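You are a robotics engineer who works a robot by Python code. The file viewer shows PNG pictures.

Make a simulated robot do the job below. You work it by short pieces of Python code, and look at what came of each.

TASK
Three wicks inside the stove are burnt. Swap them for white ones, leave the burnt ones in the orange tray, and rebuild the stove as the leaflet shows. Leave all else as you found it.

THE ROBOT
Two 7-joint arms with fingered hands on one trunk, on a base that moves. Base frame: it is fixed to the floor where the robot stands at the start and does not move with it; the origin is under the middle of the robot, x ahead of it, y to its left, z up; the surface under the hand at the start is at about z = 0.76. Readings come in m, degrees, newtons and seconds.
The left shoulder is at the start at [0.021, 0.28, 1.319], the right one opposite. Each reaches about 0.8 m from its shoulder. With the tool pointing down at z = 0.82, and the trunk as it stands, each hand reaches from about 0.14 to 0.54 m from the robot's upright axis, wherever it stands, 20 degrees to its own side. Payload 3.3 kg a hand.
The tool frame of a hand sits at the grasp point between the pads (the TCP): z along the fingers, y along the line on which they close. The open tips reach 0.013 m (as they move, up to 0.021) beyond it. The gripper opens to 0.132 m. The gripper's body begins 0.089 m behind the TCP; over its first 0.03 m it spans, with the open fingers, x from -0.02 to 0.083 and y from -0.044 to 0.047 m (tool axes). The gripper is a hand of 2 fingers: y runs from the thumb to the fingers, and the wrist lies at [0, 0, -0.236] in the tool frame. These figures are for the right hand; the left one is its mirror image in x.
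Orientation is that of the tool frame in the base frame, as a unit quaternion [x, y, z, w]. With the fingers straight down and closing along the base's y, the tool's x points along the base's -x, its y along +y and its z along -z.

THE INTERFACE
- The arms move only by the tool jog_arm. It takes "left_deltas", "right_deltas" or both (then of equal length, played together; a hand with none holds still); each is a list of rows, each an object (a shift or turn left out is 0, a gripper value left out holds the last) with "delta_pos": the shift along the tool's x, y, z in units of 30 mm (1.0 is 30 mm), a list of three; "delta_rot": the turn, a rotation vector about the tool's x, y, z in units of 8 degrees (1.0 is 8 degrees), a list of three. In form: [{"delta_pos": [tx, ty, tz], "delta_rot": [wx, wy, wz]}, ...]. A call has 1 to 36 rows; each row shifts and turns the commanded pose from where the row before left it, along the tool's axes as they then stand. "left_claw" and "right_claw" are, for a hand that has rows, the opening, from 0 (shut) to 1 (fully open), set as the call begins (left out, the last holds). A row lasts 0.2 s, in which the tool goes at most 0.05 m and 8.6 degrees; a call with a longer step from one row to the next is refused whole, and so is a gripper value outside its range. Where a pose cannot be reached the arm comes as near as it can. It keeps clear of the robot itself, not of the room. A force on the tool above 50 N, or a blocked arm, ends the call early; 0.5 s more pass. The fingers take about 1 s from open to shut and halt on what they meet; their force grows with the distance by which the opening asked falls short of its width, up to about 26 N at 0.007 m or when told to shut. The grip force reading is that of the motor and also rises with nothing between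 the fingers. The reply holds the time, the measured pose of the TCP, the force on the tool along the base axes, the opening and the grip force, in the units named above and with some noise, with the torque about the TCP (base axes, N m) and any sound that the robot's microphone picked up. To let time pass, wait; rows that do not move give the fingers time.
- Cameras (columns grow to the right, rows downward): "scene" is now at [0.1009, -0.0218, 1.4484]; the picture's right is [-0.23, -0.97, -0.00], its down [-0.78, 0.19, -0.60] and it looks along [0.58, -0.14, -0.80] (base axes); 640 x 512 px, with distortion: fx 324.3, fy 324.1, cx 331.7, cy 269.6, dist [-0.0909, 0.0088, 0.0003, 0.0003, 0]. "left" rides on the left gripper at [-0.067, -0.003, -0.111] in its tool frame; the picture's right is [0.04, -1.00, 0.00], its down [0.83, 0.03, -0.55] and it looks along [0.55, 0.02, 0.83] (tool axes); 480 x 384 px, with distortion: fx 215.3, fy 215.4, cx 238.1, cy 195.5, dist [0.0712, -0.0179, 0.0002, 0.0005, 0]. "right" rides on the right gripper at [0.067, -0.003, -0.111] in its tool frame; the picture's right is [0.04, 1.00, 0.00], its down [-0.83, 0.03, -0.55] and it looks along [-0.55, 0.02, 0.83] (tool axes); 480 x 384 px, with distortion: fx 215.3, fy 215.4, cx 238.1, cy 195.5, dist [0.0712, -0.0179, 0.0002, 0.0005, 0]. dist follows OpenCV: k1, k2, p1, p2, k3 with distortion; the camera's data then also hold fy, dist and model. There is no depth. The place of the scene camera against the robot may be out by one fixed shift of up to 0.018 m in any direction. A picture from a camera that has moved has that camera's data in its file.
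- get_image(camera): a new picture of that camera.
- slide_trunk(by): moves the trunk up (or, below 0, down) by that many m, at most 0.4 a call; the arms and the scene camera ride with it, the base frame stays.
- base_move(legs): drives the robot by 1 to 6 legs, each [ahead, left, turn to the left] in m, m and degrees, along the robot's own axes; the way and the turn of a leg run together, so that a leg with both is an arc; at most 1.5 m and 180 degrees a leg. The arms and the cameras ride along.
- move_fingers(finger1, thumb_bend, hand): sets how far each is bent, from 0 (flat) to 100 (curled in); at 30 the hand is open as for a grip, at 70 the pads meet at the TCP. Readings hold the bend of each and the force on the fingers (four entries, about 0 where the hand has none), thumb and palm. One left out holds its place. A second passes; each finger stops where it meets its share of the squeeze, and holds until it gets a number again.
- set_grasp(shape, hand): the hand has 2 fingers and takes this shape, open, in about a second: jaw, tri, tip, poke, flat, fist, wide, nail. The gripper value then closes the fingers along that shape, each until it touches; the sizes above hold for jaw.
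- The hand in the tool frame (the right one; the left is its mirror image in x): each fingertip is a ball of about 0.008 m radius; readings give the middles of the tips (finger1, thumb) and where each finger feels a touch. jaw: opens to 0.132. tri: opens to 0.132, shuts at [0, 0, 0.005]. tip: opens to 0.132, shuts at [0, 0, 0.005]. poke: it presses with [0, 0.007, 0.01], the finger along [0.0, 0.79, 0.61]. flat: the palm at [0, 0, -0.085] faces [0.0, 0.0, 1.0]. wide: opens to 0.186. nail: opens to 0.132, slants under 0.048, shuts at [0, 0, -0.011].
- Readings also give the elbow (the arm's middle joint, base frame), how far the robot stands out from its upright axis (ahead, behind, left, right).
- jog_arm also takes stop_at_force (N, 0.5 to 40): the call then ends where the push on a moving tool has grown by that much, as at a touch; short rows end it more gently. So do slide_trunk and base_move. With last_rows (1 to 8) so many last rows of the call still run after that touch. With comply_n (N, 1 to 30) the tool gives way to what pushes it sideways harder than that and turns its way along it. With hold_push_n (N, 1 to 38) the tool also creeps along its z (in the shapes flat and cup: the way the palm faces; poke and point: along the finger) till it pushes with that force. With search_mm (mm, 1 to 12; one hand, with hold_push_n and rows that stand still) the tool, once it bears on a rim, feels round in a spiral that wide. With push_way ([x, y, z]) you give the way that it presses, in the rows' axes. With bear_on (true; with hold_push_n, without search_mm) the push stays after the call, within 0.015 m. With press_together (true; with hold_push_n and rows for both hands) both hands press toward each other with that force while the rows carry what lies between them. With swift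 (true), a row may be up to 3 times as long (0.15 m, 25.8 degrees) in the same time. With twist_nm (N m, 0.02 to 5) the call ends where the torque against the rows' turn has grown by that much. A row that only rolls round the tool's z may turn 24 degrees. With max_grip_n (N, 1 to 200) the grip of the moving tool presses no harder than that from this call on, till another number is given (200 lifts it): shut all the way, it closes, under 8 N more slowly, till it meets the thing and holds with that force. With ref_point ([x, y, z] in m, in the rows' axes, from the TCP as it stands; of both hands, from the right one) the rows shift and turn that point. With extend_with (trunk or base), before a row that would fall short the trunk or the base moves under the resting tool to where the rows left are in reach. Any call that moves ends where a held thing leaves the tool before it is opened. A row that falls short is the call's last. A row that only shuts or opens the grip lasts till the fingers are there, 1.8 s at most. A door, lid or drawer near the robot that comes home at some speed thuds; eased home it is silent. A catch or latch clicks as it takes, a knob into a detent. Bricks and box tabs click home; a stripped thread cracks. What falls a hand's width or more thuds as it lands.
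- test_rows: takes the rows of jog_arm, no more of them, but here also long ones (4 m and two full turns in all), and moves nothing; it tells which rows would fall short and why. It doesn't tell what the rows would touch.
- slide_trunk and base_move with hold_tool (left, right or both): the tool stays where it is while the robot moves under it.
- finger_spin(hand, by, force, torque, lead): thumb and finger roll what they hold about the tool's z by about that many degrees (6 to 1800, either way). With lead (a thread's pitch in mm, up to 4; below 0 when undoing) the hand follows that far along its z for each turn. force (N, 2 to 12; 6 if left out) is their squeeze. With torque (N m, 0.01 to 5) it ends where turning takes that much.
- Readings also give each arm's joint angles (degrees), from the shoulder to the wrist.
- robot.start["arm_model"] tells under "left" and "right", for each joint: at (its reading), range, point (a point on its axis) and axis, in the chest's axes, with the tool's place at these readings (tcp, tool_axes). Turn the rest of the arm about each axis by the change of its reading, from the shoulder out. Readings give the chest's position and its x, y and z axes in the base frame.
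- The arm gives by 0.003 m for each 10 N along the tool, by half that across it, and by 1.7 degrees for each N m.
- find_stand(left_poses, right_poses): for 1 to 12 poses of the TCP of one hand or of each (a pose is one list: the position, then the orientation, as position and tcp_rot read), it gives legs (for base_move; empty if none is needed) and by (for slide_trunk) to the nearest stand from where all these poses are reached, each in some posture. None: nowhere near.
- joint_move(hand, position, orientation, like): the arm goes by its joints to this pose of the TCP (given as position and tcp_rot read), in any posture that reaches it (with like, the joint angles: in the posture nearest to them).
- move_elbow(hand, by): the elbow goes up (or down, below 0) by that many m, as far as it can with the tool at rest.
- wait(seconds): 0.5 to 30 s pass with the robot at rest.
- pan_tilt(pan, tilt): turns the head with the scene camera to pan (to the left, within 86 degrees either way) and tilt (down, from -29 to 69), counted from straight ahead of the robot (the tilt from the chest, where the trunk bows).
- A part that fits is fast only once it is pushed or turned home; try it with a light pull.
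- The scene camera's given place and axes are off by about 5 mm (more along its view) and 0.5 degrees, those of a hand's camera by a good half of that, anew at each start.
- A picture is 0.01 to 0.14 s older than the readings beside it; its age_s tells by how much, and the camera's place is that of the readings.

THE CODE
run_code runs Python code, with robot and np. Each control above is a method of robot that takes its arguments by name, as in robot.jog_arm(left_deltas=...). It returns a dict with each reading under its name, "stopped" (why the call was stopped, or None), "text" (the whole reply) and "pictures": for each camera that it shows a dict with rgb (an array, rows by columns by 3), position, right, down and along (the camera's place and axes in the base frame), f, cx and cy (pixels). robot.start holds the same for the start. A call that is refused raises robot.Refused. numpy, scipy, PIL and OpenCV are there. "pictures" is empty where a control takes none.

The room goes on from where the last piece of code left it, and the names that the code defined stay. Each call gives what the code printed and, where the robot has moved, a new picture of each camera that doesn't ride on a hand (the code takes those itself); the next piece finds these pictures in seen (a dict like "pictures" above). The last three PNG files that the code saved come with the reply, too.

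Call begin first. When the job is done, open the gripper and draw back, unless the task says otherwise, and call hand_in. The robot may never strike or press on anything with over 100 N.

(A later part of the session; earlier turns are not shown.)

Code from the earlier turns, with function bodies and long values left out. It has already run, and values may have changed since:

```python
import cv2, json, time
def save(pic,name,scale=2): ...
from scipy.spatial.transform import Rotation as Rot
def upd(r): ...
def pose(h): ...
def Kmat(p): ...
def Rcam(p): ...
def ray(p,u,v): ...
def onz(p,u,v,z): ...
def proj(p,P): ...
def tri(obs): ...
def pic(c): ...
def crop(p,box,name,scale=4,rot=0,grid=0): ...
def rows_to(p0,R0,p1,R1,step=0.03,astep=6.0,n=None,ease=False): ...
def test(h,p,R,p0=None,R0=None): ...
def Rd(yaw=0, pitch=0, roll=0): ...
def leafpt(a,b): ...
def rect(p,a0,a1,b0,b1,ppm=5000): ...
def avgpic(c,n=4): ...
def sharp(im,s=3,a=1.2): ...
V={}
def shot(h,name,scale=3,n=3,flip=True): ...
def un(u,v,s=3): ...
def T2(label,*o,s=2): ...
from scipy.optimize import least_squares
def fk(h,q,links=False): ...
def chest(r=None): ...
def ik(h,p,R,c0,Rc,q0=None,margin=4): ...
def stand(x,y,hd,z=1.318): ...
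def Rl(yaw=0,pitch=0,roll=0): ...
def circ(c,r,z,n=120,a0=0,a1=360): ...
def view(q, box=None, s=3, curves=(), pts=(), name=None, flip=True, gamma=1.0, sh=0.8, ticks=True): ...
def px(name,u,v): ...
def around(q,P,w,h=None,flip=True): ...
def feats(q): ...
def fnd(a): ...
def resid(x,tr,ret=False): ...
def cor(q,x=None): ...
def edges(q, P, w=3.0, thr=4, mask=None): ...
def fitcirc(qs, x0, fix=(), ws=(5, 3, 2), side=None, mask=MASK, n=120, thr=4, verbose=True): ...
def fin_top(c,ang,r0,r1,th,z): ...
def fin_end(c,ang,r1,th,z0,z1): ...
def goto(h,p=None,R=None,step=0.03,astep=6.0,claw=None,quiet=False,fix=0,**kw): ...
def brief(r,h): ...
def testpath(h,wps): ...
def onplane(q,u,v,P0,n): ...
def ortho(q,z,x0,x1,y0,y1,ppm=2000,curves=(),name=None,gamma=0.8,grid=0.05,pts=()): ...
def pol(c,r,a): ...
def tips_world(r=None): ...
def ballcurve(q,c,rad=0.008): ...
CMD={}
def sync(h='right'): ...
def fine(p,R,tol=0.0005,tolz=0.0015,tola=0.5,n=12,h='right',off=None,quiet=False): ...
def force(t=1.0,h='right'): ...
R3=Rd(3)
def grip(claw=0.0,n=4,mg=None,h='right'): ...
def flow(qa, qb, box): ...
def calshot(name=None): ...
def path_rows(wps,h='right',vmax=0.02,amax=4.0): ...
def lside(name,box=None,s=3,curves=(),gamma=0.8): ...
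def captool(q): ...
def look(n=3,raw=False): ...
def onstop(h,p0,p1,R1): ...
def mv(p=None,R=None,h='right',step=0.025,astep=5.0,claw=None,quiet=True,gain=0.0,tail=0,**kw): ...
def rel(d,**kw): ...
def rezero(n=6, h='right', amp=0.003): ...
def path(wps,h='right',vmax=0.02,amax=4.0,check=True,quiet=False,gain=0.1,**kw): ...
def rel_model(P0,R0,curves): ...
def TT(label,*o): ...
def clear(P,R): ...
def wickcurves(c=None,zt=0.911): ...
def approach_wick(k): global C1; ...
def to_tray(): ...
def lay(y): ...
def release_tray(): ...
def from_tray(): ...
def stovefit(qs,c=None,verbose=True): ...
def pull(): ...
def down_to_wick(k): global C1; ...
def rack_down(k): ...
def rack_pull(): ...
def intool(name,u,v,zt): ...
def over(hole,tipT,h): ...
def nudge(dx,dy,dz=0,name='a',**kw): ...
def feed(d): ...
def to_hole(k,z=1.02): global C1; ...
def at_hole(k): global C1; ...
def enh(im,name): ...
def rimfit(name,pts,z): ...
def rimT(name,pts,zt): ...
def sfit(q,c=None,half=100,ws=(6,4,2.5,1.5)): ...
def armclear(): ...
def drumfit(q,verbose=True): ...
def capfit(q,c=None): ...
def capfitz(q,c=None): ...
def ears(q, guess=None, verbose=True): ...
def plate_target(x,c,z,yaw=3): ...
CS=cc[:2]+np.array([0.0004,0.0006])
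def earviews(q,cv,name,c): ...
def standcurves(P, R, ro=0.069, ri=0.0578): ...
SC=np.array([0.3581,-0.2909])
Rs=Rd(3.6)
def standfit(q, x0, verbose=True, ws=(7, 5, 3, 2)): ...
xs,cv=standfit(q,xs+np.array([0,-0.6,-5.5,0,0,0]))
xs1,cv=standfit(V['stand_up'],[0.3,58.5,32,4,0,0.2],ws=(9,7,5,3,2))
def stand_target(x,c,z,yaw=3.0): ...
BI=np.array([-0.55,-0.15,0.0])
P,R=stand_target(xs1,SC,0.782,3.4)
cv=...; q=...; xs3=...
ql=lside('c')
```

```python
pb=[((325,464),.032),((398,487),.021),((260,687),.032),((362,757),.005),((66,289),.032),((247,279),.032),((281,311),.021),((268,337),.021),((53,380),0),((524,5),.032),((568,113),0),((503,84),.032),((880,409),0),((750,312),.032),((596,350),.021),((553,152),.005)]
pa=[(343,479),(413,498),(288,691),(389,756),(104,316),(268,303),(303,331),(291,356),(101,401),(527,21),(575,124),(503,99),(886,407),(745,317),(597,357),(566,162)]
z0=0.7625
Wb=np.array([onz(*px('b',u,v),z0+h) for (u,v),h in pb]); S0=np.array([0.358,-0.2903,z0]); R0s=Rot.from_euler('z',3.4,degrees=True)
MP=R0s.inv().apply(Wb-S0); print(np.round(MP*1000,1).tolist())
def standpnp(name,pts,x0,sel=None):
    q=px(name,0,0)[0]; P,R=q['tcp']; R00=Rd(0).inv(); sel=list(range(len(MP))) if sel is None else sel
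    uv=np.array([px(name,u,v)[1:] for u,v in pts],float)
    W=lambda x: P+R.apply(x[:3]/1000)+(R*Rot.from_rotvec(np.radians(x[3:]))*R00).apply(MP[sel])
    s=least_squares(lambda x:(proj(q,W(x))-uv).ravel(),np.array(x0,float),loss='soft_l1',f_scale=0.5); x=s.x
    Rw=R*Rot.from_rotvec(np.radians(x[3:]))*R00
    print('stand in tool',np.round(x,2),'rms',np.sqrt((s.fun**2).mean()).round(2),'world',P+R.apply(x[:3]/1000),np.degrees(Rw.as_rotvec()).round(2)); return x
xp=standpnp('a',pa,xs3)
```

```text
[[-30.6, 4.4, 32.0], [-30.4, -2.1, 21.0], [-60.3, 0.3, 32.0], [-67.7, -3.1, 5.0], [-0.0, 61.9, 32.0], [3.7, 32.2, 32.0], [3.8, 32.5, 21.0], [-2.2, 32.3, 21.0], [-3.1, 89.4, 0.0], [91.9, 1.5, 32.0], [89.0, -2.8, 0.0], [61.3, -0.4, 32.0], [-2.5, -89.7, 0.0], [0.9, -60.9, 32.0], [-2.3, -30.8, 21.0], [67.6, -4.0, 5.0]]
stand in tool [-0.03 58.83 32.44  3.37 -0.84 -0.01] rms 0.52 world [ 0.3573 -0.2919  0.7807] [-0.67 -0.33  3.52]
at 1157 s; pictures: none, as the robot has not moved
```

```python
BI=np.zeros(3)
Pt,Rt=stand_target(xp,CS,1.035,3.0); print(Pt,np.degrees((Rt*R3.inv()).as_rotvec()))
P=CMD['right'][0]
r=path([([P[0],P[1],0.86],Rt),([0.39,-0.39,0.93],Rt)],vmax=0.009,amax=2,gain=0)
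if not r['bad']:
    r=path([([0.43,-0.42,Pt[2]],Rt)],vmax=0.009,amax=2,gain=0)
q=look(); view(q,(0,90,340,384),3.1,name='b',gamma=0.6)
if not r['bad']:
    r=path([(Pt,Rt)],vmax=0.010,amax=2,gain=0)
q=look(); view(q,(0,90,340,384),3.1,name='a',gamma=0.6); V['stand_over']=q
ql=lside('c'); view(ql,around(ql,np.array([[*CS,1.02]]),110,50),10,name='c',gamma=0.7)
```

```text
[ 0.5138 -0.1985  1.0639] [ 3.3241  1.0182 -0.0092]
right pos [ 0.3872 -0.389   0.9296] F [0.0, -0.1, -4.5] T [-0.25, -0.04, 0.0] w 0.0538 g 23.8 ff [23.8, 0.1, 0.0, 0.0, 23.8, 0.1] stop None t 1161.1
   err mm [-2.8  1.  -0.4] deg [-0.25 -0.02 -0.12]
right pos [ 0.4279 -0.419   1.0639] F [-0.8, -0.6, -4.7] T [-0.29, -0.03, -0.04] w 0.0538 g 23.9 ff [23.5, 0.0, 0.0, 0.0, 23.5, 0.0] stop None t 1165.4
   err mm [-2.1  1.  -0. ] deg [ 0.09 -0.01 -0.12]
right pos [ 0.5128 -0.1973  1.063 ] F [0.2, 0.0, -4.8] T [-0.28, -0.03, 0.0] w 0.0539 g 24.2 ff [24.1, 0.0, 0.0, 0.0, 23.8, 0.1] stop None t 1172.3
   err mm [-1.   1.2 -0.9] deg [ 0.21 -0.35 -0.14]
at 1173 s; pictures: scene, b.png, a.png, c.png
```

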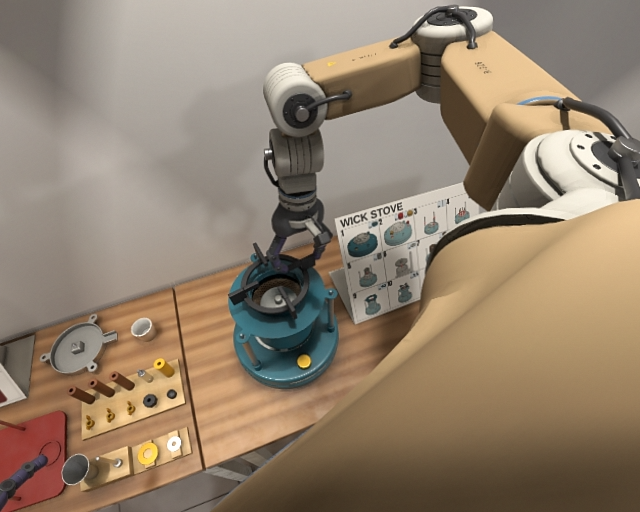

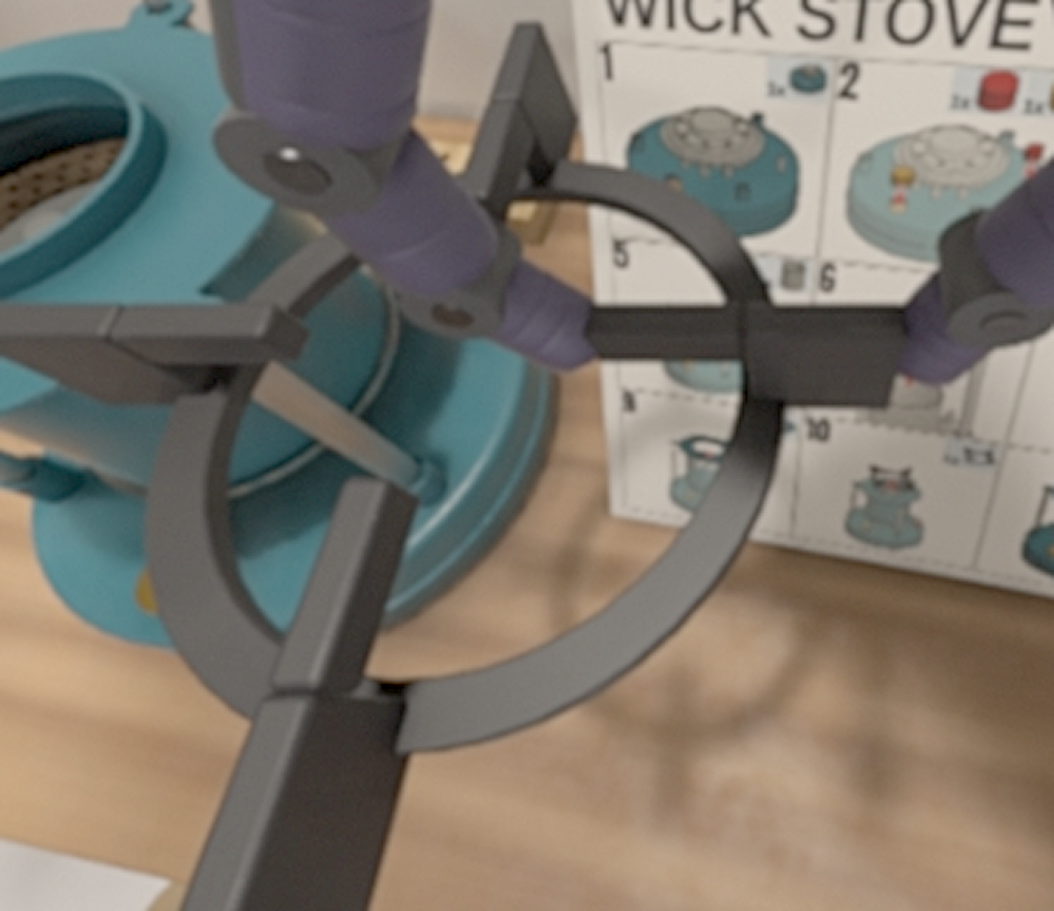

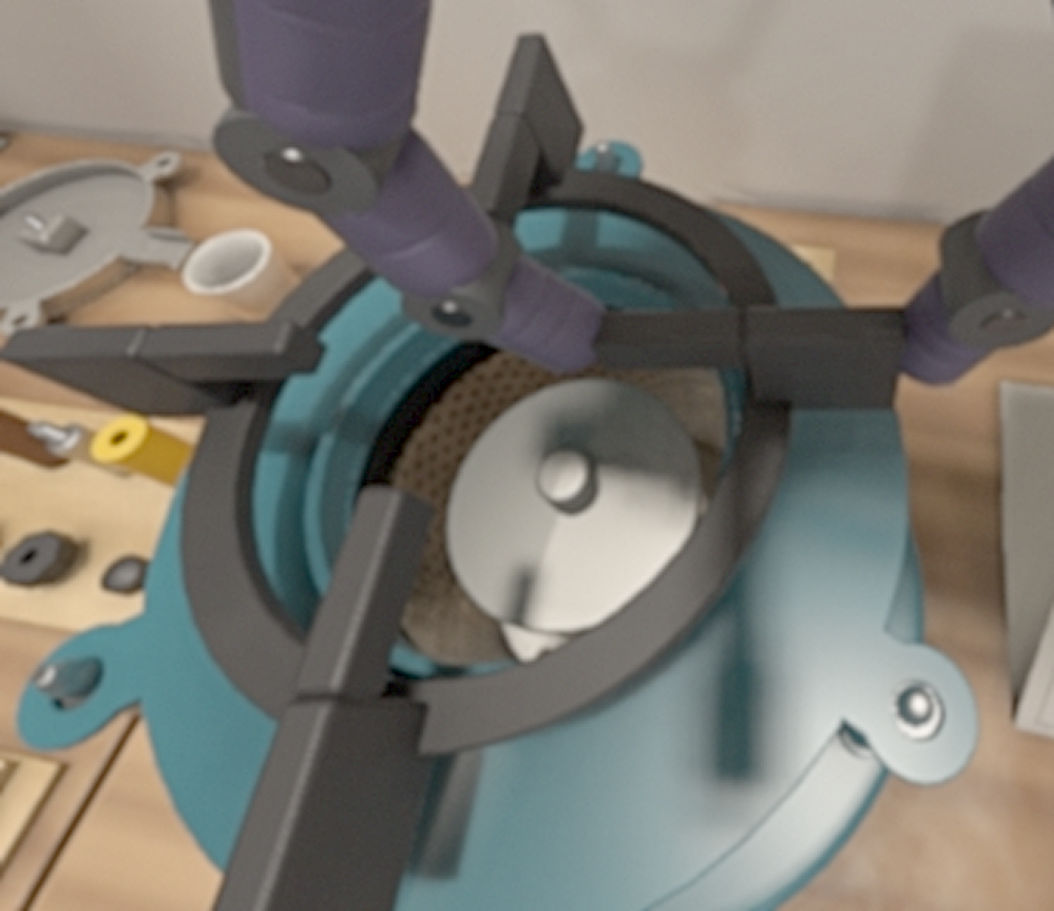

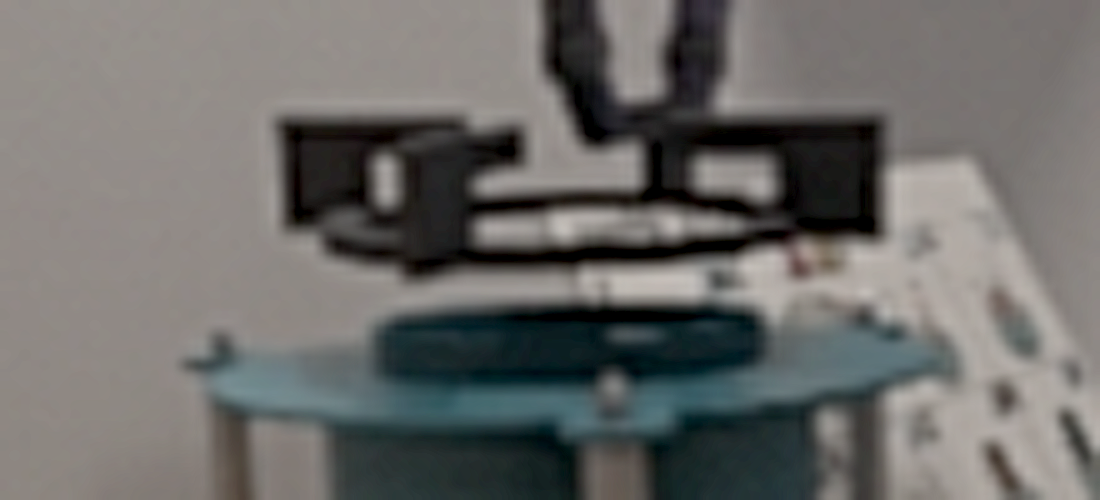

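```python
pa=[(366,487),(432,507),(322,696),(420,755),(137,342),(292,322),(325,346),(315,370),(140,414),(531,36),(583,131),(510,113),(896,407),(745,322),(598,364),(575,170)]
xp=standpnp('a',pa,xp)
q=V['stand_over']
cc=capfitz(q,CS)
pn=np.array([onz(*px('a',u,v),1.0045) for u,v in [(603,150),(45,684),(920,706)]]); print(pn, pn.mean(0))
p2=fitcirc([q],(*CS,0.9955,0.0998),fix=(3,),ws=(5,3,2),mask=None,side=('near',110))
view(q,(0,90,340,384),3.1,[circ(p2,0.0998,p2[2]),circ(p2,0.055,p2[2]+0.0125),circ(cc,0.04,cc[2])],name='b',gamma=0.6)
```

```text
stand in tool [-0.27 56.42 36.93  5.76 -1.62 -0.46] rms 1.03 world [ 0.5105 -0.1401  1.0304] [-2.36 -0.85  3.44]
circle [ 0.5096 -0.1369  0.9622  0.04  ] n 109 med 0.14
[[ 0.619  -0.1329  1.0045]
 [ 0.4479 -0.0445  1.0045]
 [ 0.4591 -0.2369  1.0045]] [ 0.5087 -0.1381  1.0045]
circle [ 0.5092 -0.1377  0.9947  0.0998] n 72 med 0.19
at 1173 s; pictures: b.png
```

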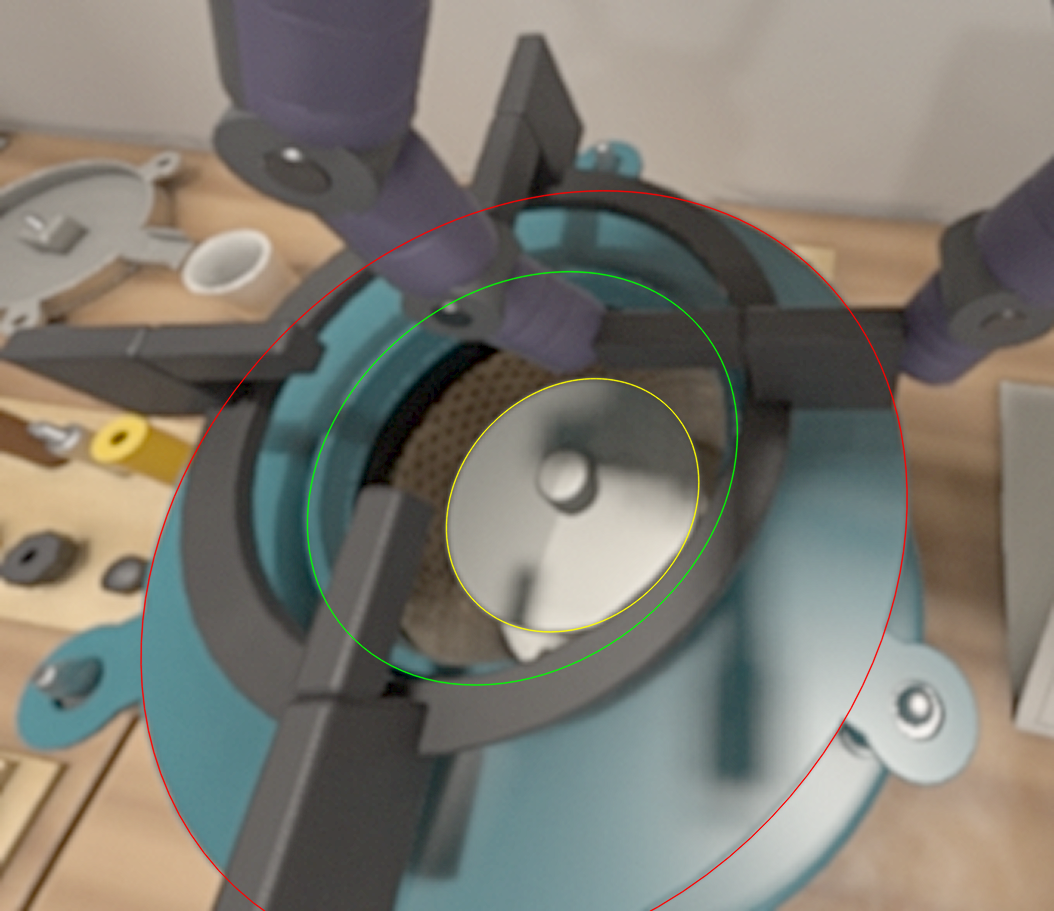

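```python
PC=np.array([0.5092,-0.1376])
Pt,Rt=stand_target(xp,PC,1.0135,3.0); print(Pt,np.degrees((Rt*R3.inv()).as_rotvec()))
r=mv(Pt,Rt,step=0.002,astep=0.6,stop_at_force=3,quiet=False)
q=look(); V['stand_low']=q; view(q,(0,90,340,384),3.1,name='a',gamma=0.6)
p2=fitcirc([q],(*PC,0.9947,0.0998),fix=(3,),ws=(5,3,2),mask=None,side=('near',110))
ql=lside('c'); view(ql,around(ql,np.array([[*CS,1.02]]),110,50),10,name='c',gamma=0.7)
```

```text
[ 0.5126 -0.1974  1.0446] [ 5.6685  1.9182 -0.4566]
right pos [ 0.5108 -0.1977  1.0443] F [0.9, 0.0, -4.7] T [-0.26, 0.0, 0.02] w 0.054 g 23.6 ff [24.0, 0.0, 0.0, 0.0, 24.0, 0.0] stop None t 1175.2
   err mm [-1.8 -0.3 -0.3] deg [ 0.01 -0.04 -0.25]
circle [ 0.5098 -0.1368  0.9951  0.0998] n 79 med 0.18
at 1176 s; pictures: scene, a.png, c.png
```

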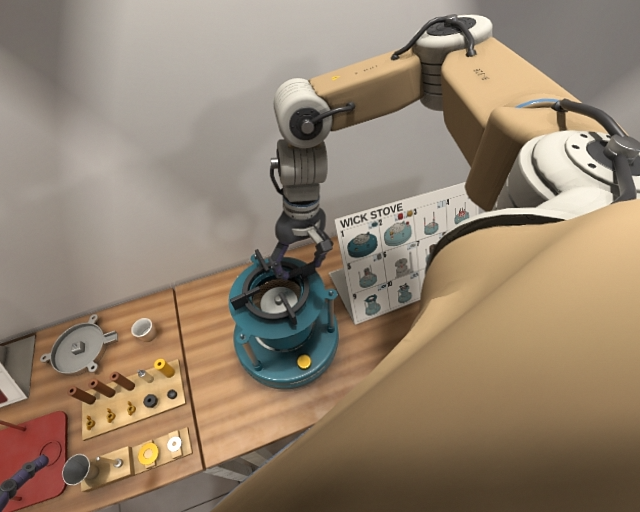

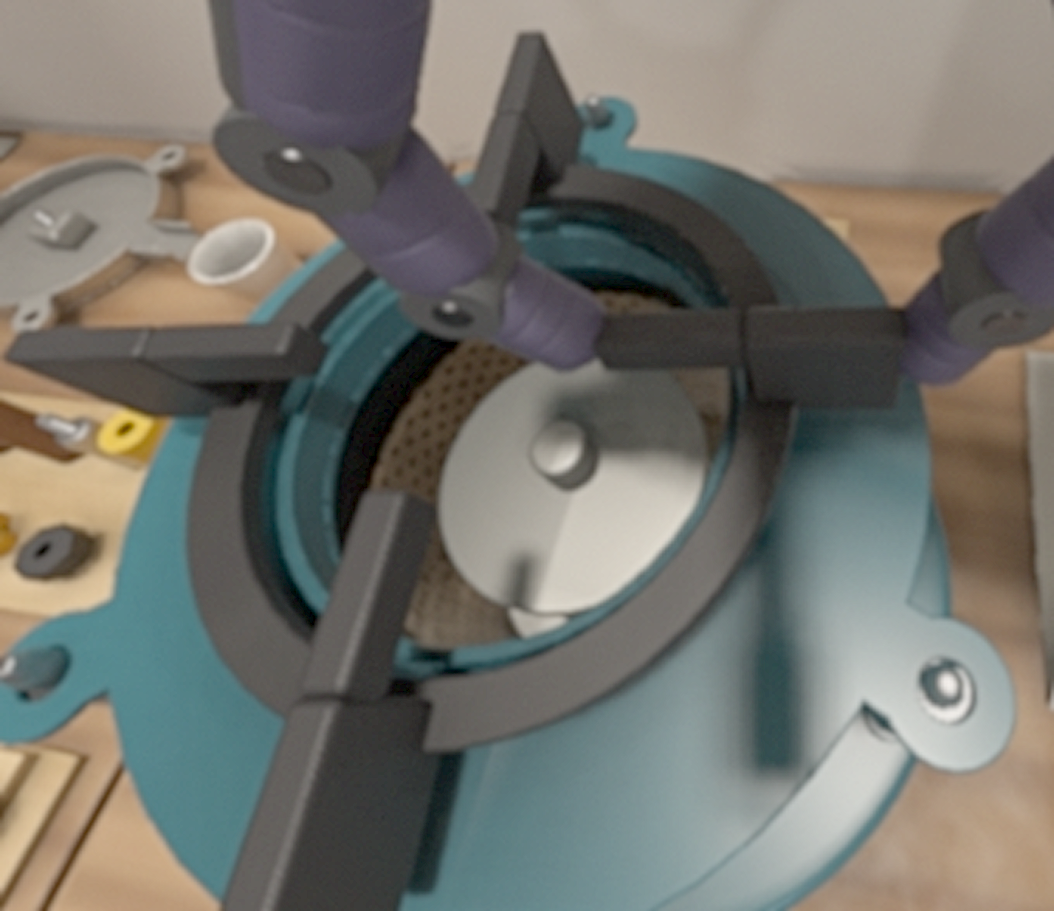

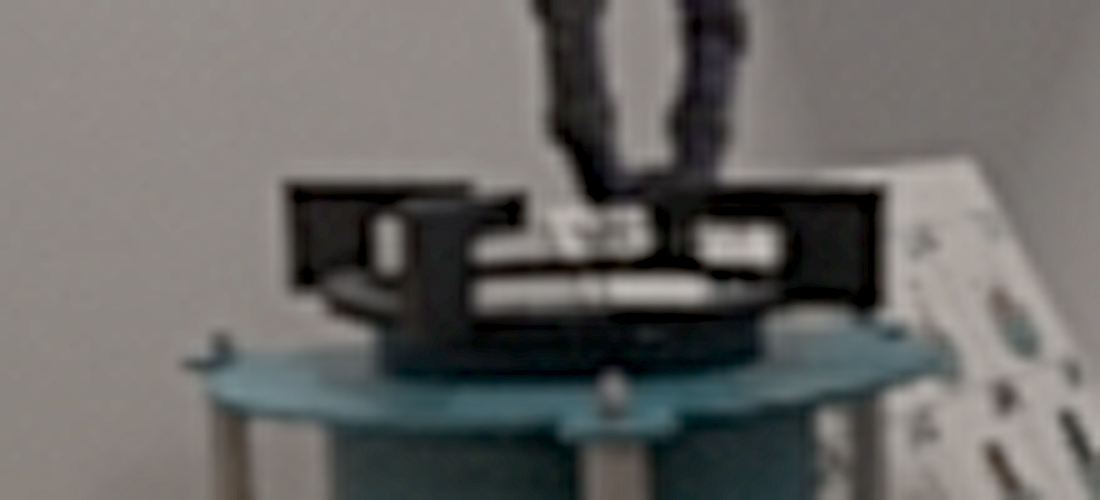

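```python
pa=[(370,490),(436,509),(326,698),(425,753),(143,345),(296,324),(329,347),(319,372),(146,415),(531,34),(584,129),(510,112),(897,406),(745,323),(606,367),(577,168)]
xp=standpnp('a',pa,xp)
q=V['stand_low']; P,R=q['tcp']
def scurves(q,x):
    P,R=q['tcp']; return standcurves(P+R.apply(x[:3]/1000),R*Rot.from_rotvec(np.radians(x[3:]))*Rd(0).inv(),ro=0.0686,ri=0.0578)
def ringc(q,x,r,h):
    P,R=q['tcp']; return P+R.apply(x[:3]/1000)+(R*Rot.from_rotvec(np.radians(x[3:]))*Rd(0).inv()).apply(circ((0,0),r,h,120))
view(q,(0,90,340,384),3.1,[ringc(q,xp,0.0682,0.005),ringc(q,xp,0.0568,0.005),ringc(q,xp,0.0568,0.0),circ(p2,0.055,p2[2]+0.0125),circ(p2,0.052,p2[2]+0.0125)],name='b',gamma=0.6)
view(ql,around(ql,np.array([[*CS,1.02]]),110,50),10,[circ(p2,0.055,p2[2]+0.0125),circ(p2,0.0998,p2[2])]+scurves(q,xp)[:1]+scurves(q,xp)[2:],name='c',gamma=0.7)
```

```text
stand in tool [-0.54 56.   37.46  6.12 -2.37 -0.38] rms 0.83 world [ 0.5095 -0.138   1.0129] [-0.35 -0.75  2.89]
at 1176 s; pictures: b.png, c.png
```

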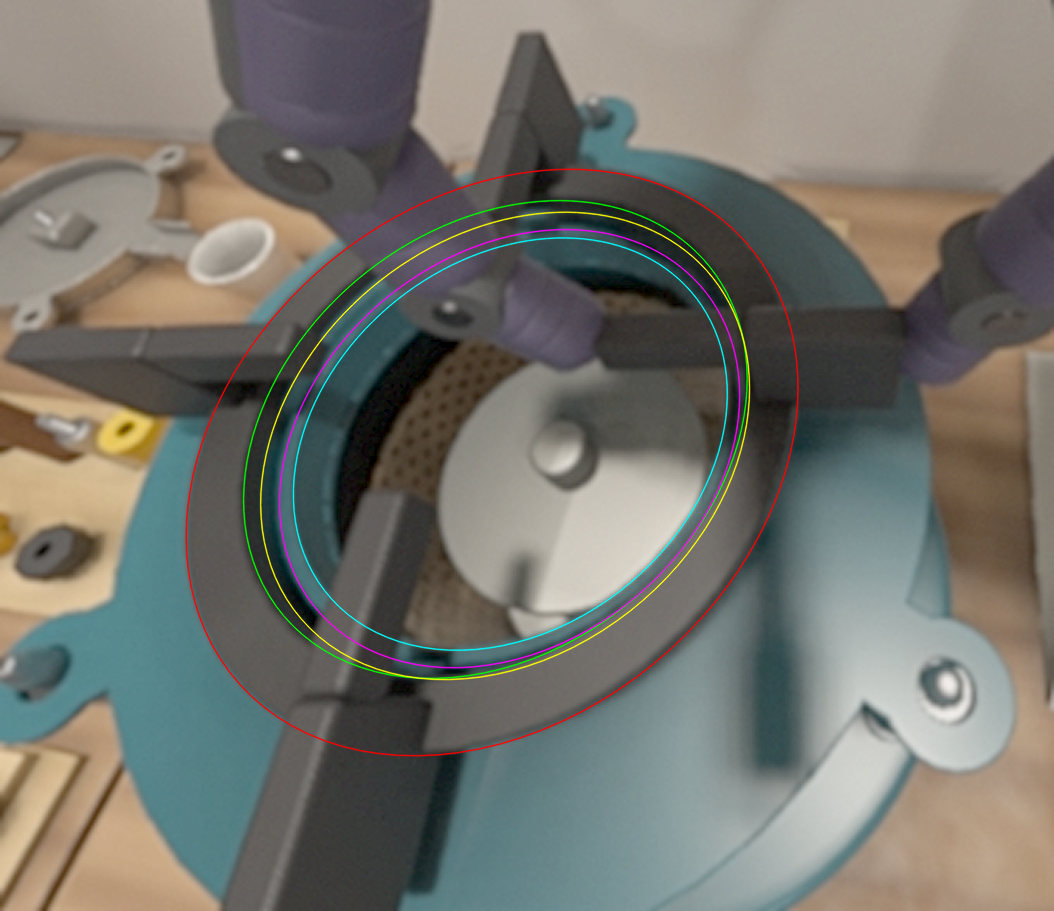

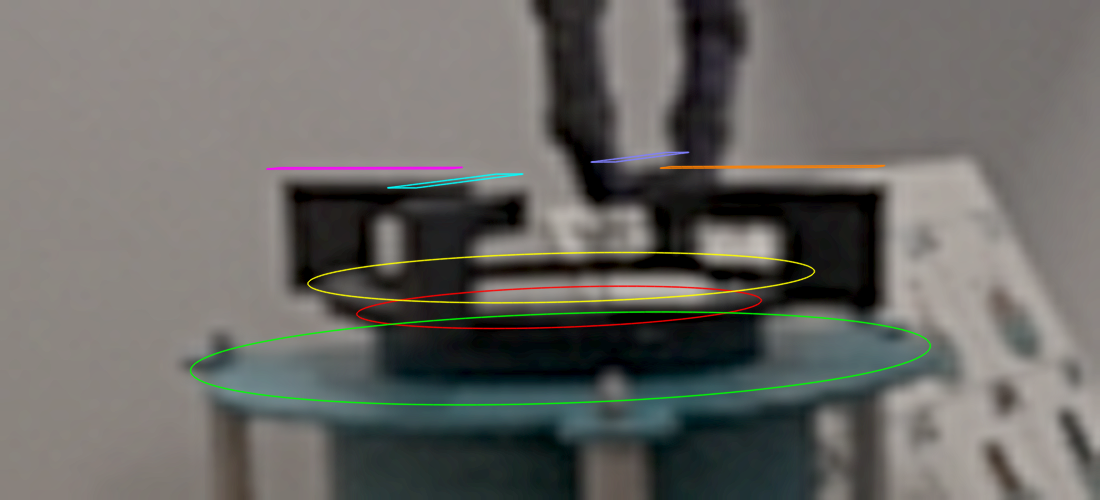

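```python
Pt,Rt=stand_target(xp,(0.5098,-0.1366),1.011,3.0)
r=mv(Pt,Rt,step=0.0015,astep=0.5,stop_at_force=3,quiet=False)
r=mv(Pt+np.array([0,0,-0.019]),Rt,step=0.0008,stop_at_force=3.5,quiet=False)
print(force(0.5)); print('base z',CMD['right'][0][2]-(Pt[2]-1.011))
q=look(); V['stand_set']=q; view(q,(0,90,340,384),3.1,name='a',gamma=0.6)
ql=lside('c'); view(ql,around(ql,np.array([[*CS,1.02]]),110,50),10,name='c',gamma=0.7)
```

```text
right pos [ 0.5117 -0.1961  1.0413] F [-0.8, 0.7, -4.8] T [-0.27, 0.03, -0.02] w 0.054 g 23.3 ff [24.0, 0.0, 0.0, 0.0, 24.0, 0.0] stop None t 1176.6
   err mm [-1.7  0.1 -1. ] deg [ 0.02 -0.34 -0.23]
right pos [ 0.5109 -0.1967  1.0269] F [-0.3, -0.5, -3.6] T [-0.28, -0.01, 0.0] w 0.0537 g 24.7 ff [24.5, 0.0, 0.0, 0.0, 24.4, 0.1] stop stopped in row 22 (right hand): the force on the tool changed by as much as was asked; the commanded pose now lies on the row's line, as far along as the tool got t 1181.6
   >> stopped in row 22 (right hand): the force on the tool changed by as much as was asked; the commanded pose now lies on the row's line, as far along as the tool got
   err mm [-2.5 -0.5  3.6] deg [-0.09 -0.34 -0.23]
(array([ 0.4,  0.2, -3.1]), array([-0.28, -0.03,  0.02]))
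base z 0.9956243973138386
at 1183 s; pictures: scene, a.png, c.png
```

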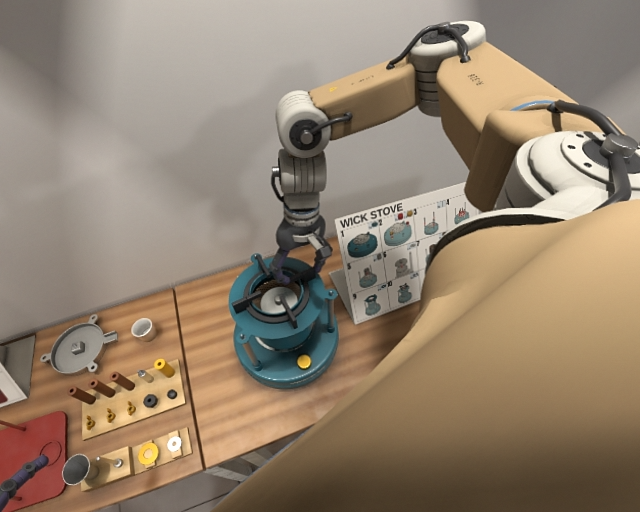

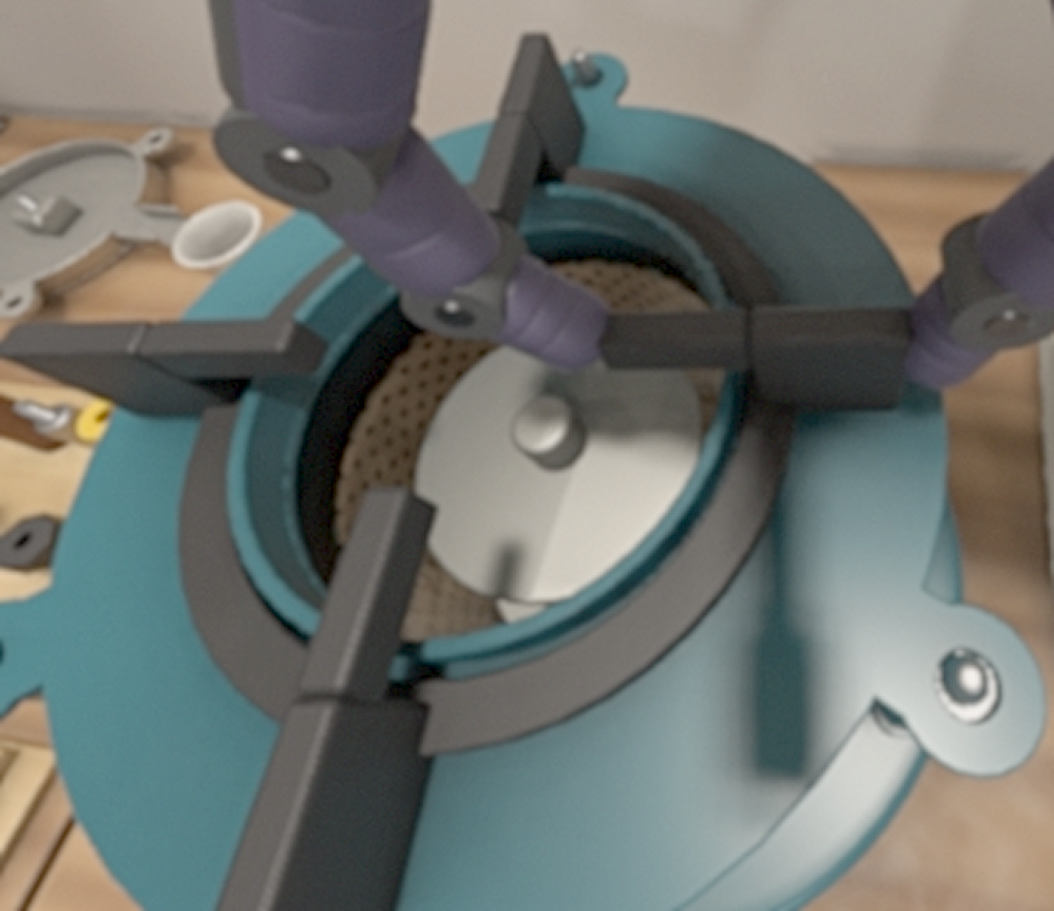

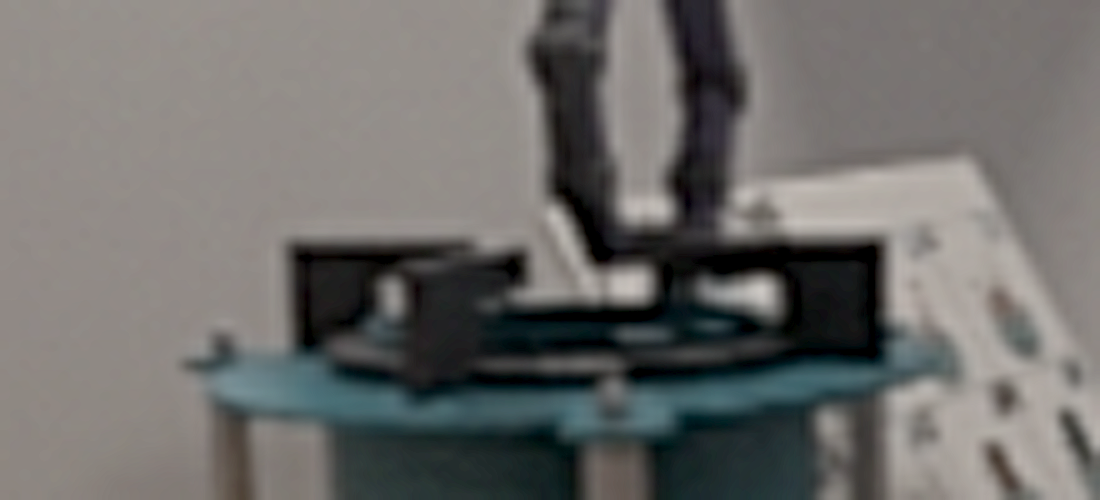

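```python
r=rel([0,0,-0.0008],step=0.001); print(force(0.5))
r=grip(0.55,5)
r=rel([0,0,0.035],step=0.004,stop_at_force=3,quiet=False)
r=path([([0.515,-0.18,1.10],R3),([*CS,1.12],R3)],gain=0)
r=grip(1.0,4)
q=look(); V['final_top']=q
p2=fitcirc([q],(*PC,0.9947,0.0998),fix=(3,),ws=(5,3,2),mask=None)
rg=fitcirc([q],(*p2[:2],p2[2]+0.005,0.0682),fix=(3,),ws=(3,2,1.5),mask=None); print('ring-plate',rg[:3]-p2[:3])
view(q,(90,130,390,384),3.5,name='a',gamma=0.7)
view(q,(90,130,390,384),3.5,standcurves([*rg[:2],p2[2]],Rot.from_euler('z',3,degrees=True)),name='b',gamma=0.7)
ql=lside('c'); view(ql,around(ql,np.array([[*CS,0.92]]),140,140),7,name='c',gamma=0.7)
```

```text
(array([-1.4, -0.1, -2.8]), array([-0.29,  0.  , -0.01]))
right pos [ 0.5108 -0.197   1.0268] F [0.8, 0.1, -0.2] T [0.01, -0.01, 0.0] w 0.0726 g 0.1 ff [0.0, 0.0, 0.0, 0.1, 0.0, 0.0] stop None t 1185.2
   tips [[-0.0003, 0.044, 0.0062], [-0.0005, -0.0455, 0.005]]
right pos [ 0.5103 -0.1965  1.0618] F [0.4, 0.8, -0.2] T [0.04, -0.01, 0.02] w 0.0726 g 0.1 ff [0.0, 0.1, 0.1, 0.0, 0.0, 0.0] stop None t 1187.4
   err mm [-3.1 -0.3  0.7] deg [ 0.03 -0.45 -0.24]
right pos [ 0.5062 -0.1389  1.1204] F [0.3, 0.1, -0.8] T [0.0, -0.02, 0.03] w 0.0726 g 0.0 ff [0.0, 0.1, 0.1, 0.0, 0.0, 0.1] stop None t 1189.3
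   err mm [-4.  -1.   0.4] deg [-0.23 -0.12 -0.14]
right pos [ 0.5062 -0.1389  1.1205] F [-1.5, 0.1, -0.5] T [-0.01, 0.0, -0.03] w 0.132 g 0.0 ff [0.1, 0.0, 0.1, 0.1, 0.1, 0.1] stop None t 1190.9
   tips [[-0.0002, 0.074, 0.0045], [0.0001, -0.0748, 0.005]]
circle [ 0.5119 -0.1363  0.9936  0.0998] n 99 med 0.11
circle [ 0.5114 -0.1359  0.9999  0.0682] n 112 med 0.16
ring-plate [-0.0005  0.0004  0.0063]
at 1191 s; pictures: scene, a.png, b.png, c.png
```

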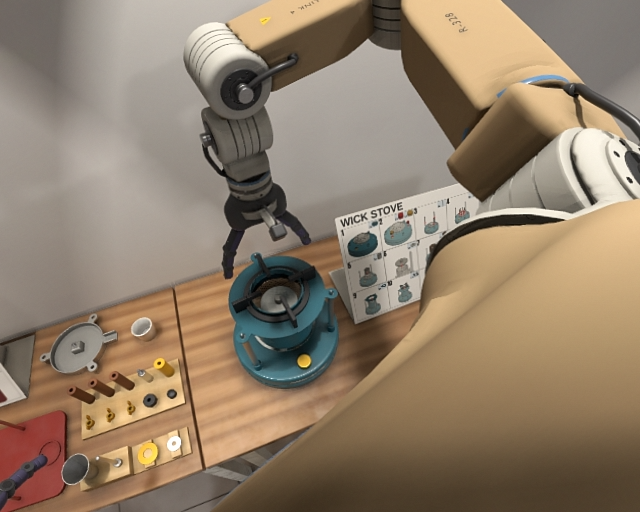

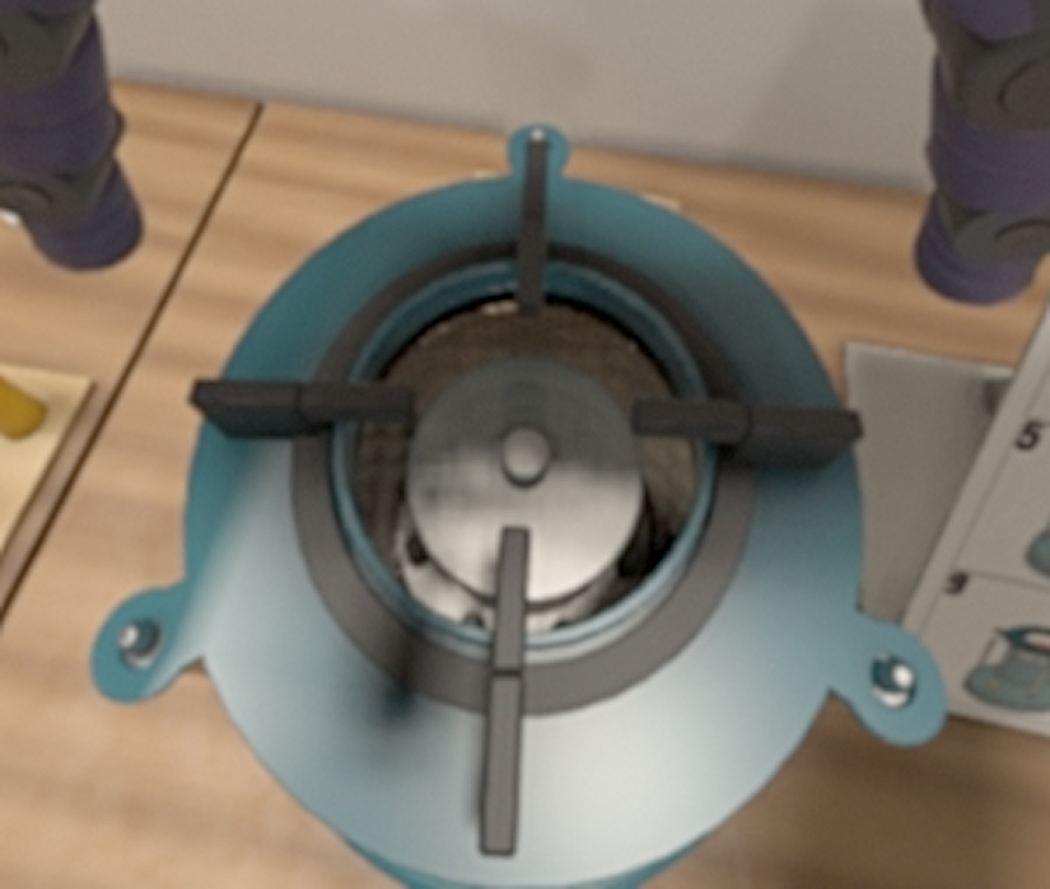

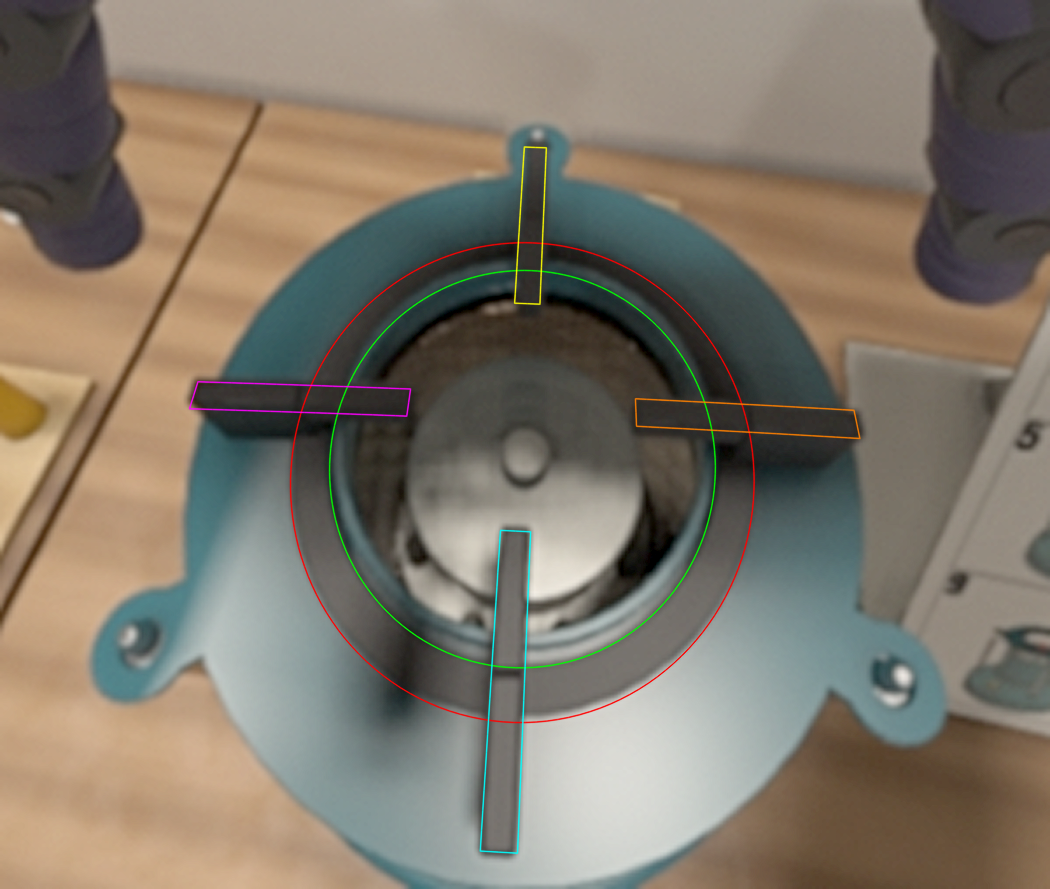

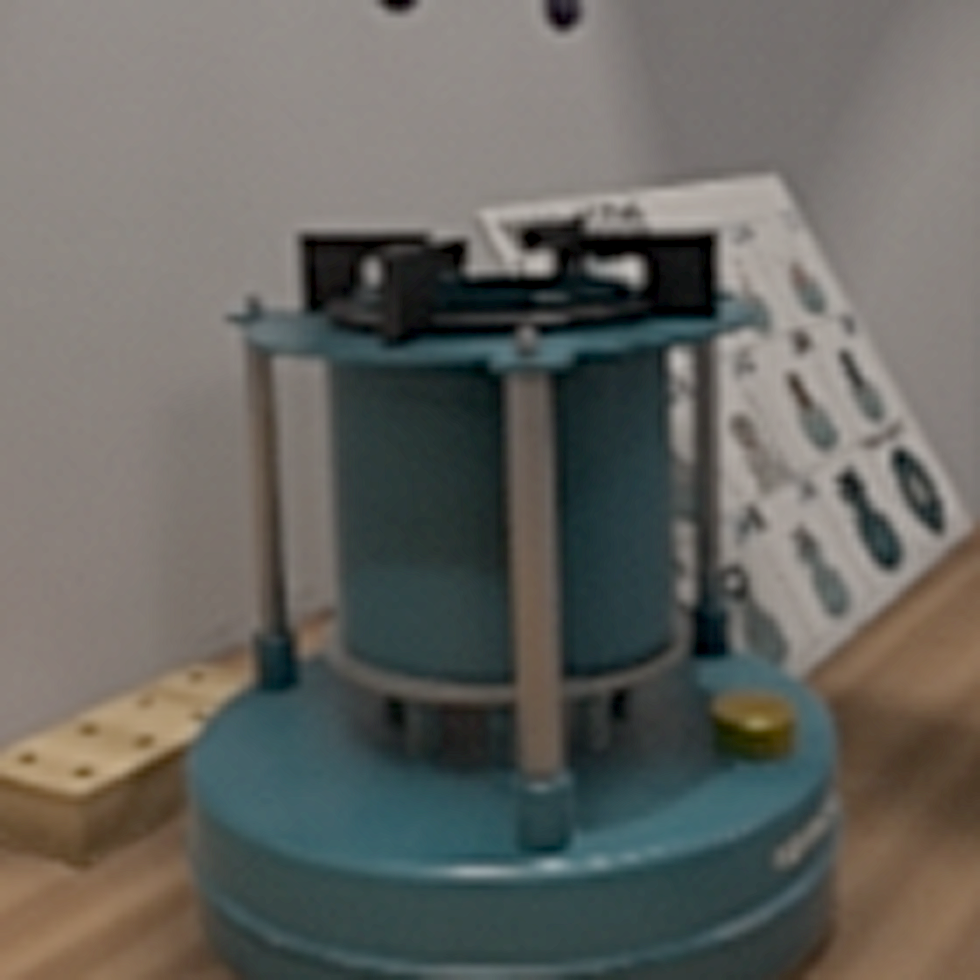

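```python
r=path([([0.45,-0.35,1.11],R3),([0.38,-0.48,0.99],Rd(-25)),([0.33,-0.56,0.92],Rd(-45))],gain=0)
q=look(); view(q,(0,0,480,384),2.2,name='a',gamma=0.8)
view(q,around(q,np.array([[0.338,-0.69,0.765]]),150,130),7,name='b',gamma=0.8)
```

```text
NOT MOVED: right hand would fall short: row 13, 14, 15, 16, 17, 18, 19, 20, 21, 22, 23, 24, 25, 26, 27, 28 (row 13: joint 3, 5 at its end (1 is at the shoulder); short by 0.007 m and 0.0 degrees; another posture of the arm reaches the last pose; with extend_with the robot looks for a place from which the rows are in reach)
right fingertips at the last pose, as now bent (base frame): [[0.38, -0.508, 0.915], [0.274, -0.613, 0.915]]
Traceback (most recent call last):
  File "code171", line 3, in <module>
    view(q,around(q,np.array([[0.338,-0.69,0.765]]),150,130),7,name='b',gamma=0.8)
    ~~~~^^^^^^^^^^^^^^^^^^^^^^^^^^^^^^^^^^^^^^^^^^^^^^^^^^^^^^^^^^^^^^^^^^^^^^^^^^
  File "code16", line 11, in view
    im=cv2.resize(im,None,fx=s,fy=s,interpolation=cv2.INTER_CUBIC); im=sharp(im,s,sh)
cv2.error: OpenCV(4.12.0) /io/opencv/modules/imgproc/src/resize.cpp:4208: error: (-215:Assertion failed) !ssize.empty() in function 'resize'
at 1192 s; pictures: scene, a.png
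```

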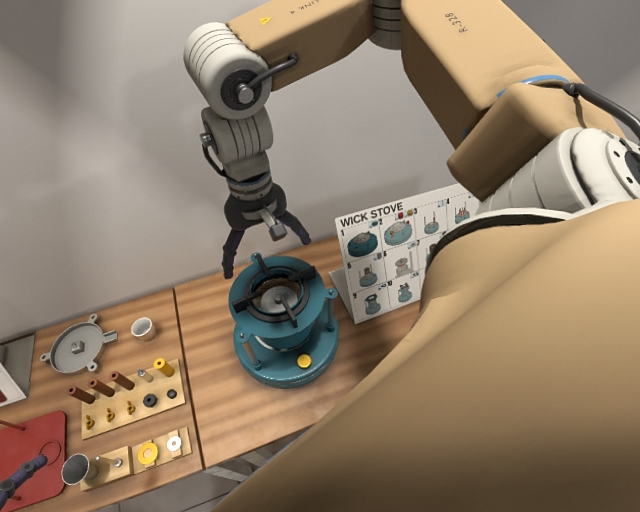

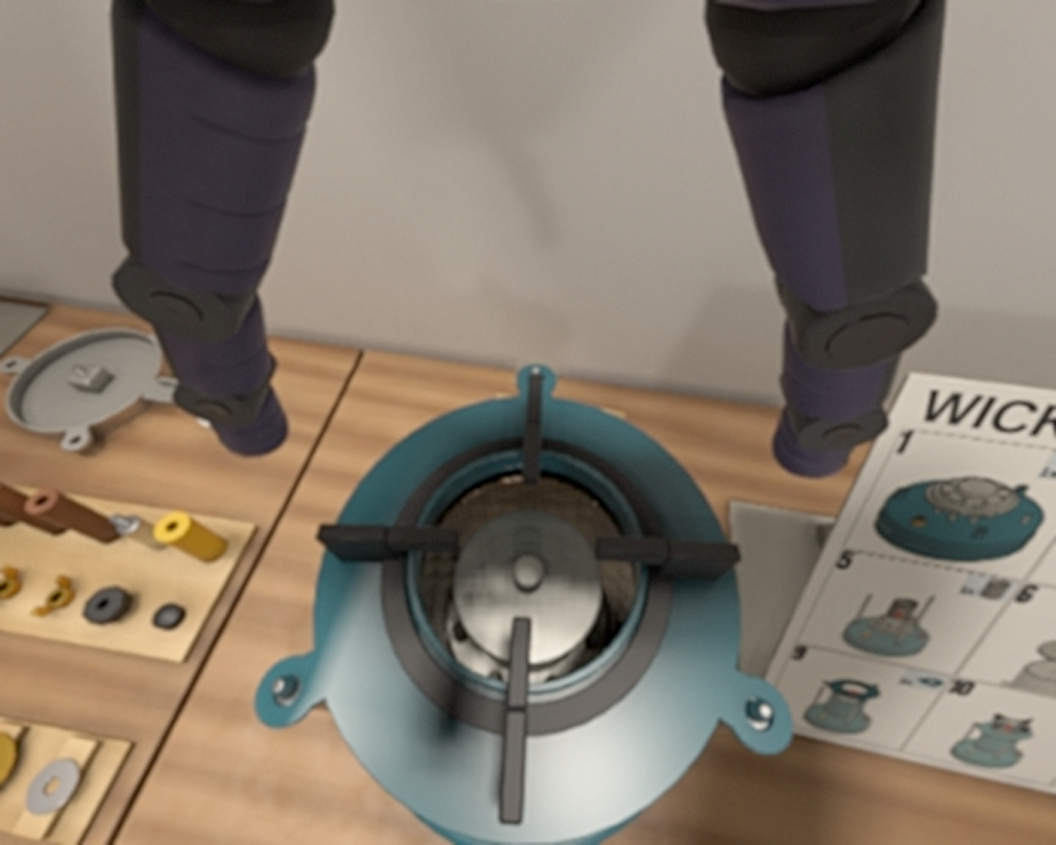

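```python
r=path([([0.49,-0.28,1.09],R3),([0.43,-0.38,1.06],R3),([0.38,-0.45,0.93],Rd(-20)),([0.33,-0.53,0.90],Rd(-40))],gain=0)
q=look(); view(q,(0,0,480,384),2.2,name='a',gamma=0.8)
if not r['bad']: view(q,around(q,np.array([[0.338,-0.69,0.765]]),150,130),7,name='b',gamma=0.8)
```

```text
right pos [ 0.327  -0.5304  0.8985] F [0.1, -0.5, 0.3] T [-0.01, -0.03, -0.02] w 0.132 g 0.2 ff [0.0, 0.0, 0.0, 0.0, 0.0, 0.1] stop None t 1198.8
   err mm [-3.  -0.4 -1.5] deg [-0.04 -0.11  0.23]
at 1199 s; pictures: scene, a.png, b.png
```

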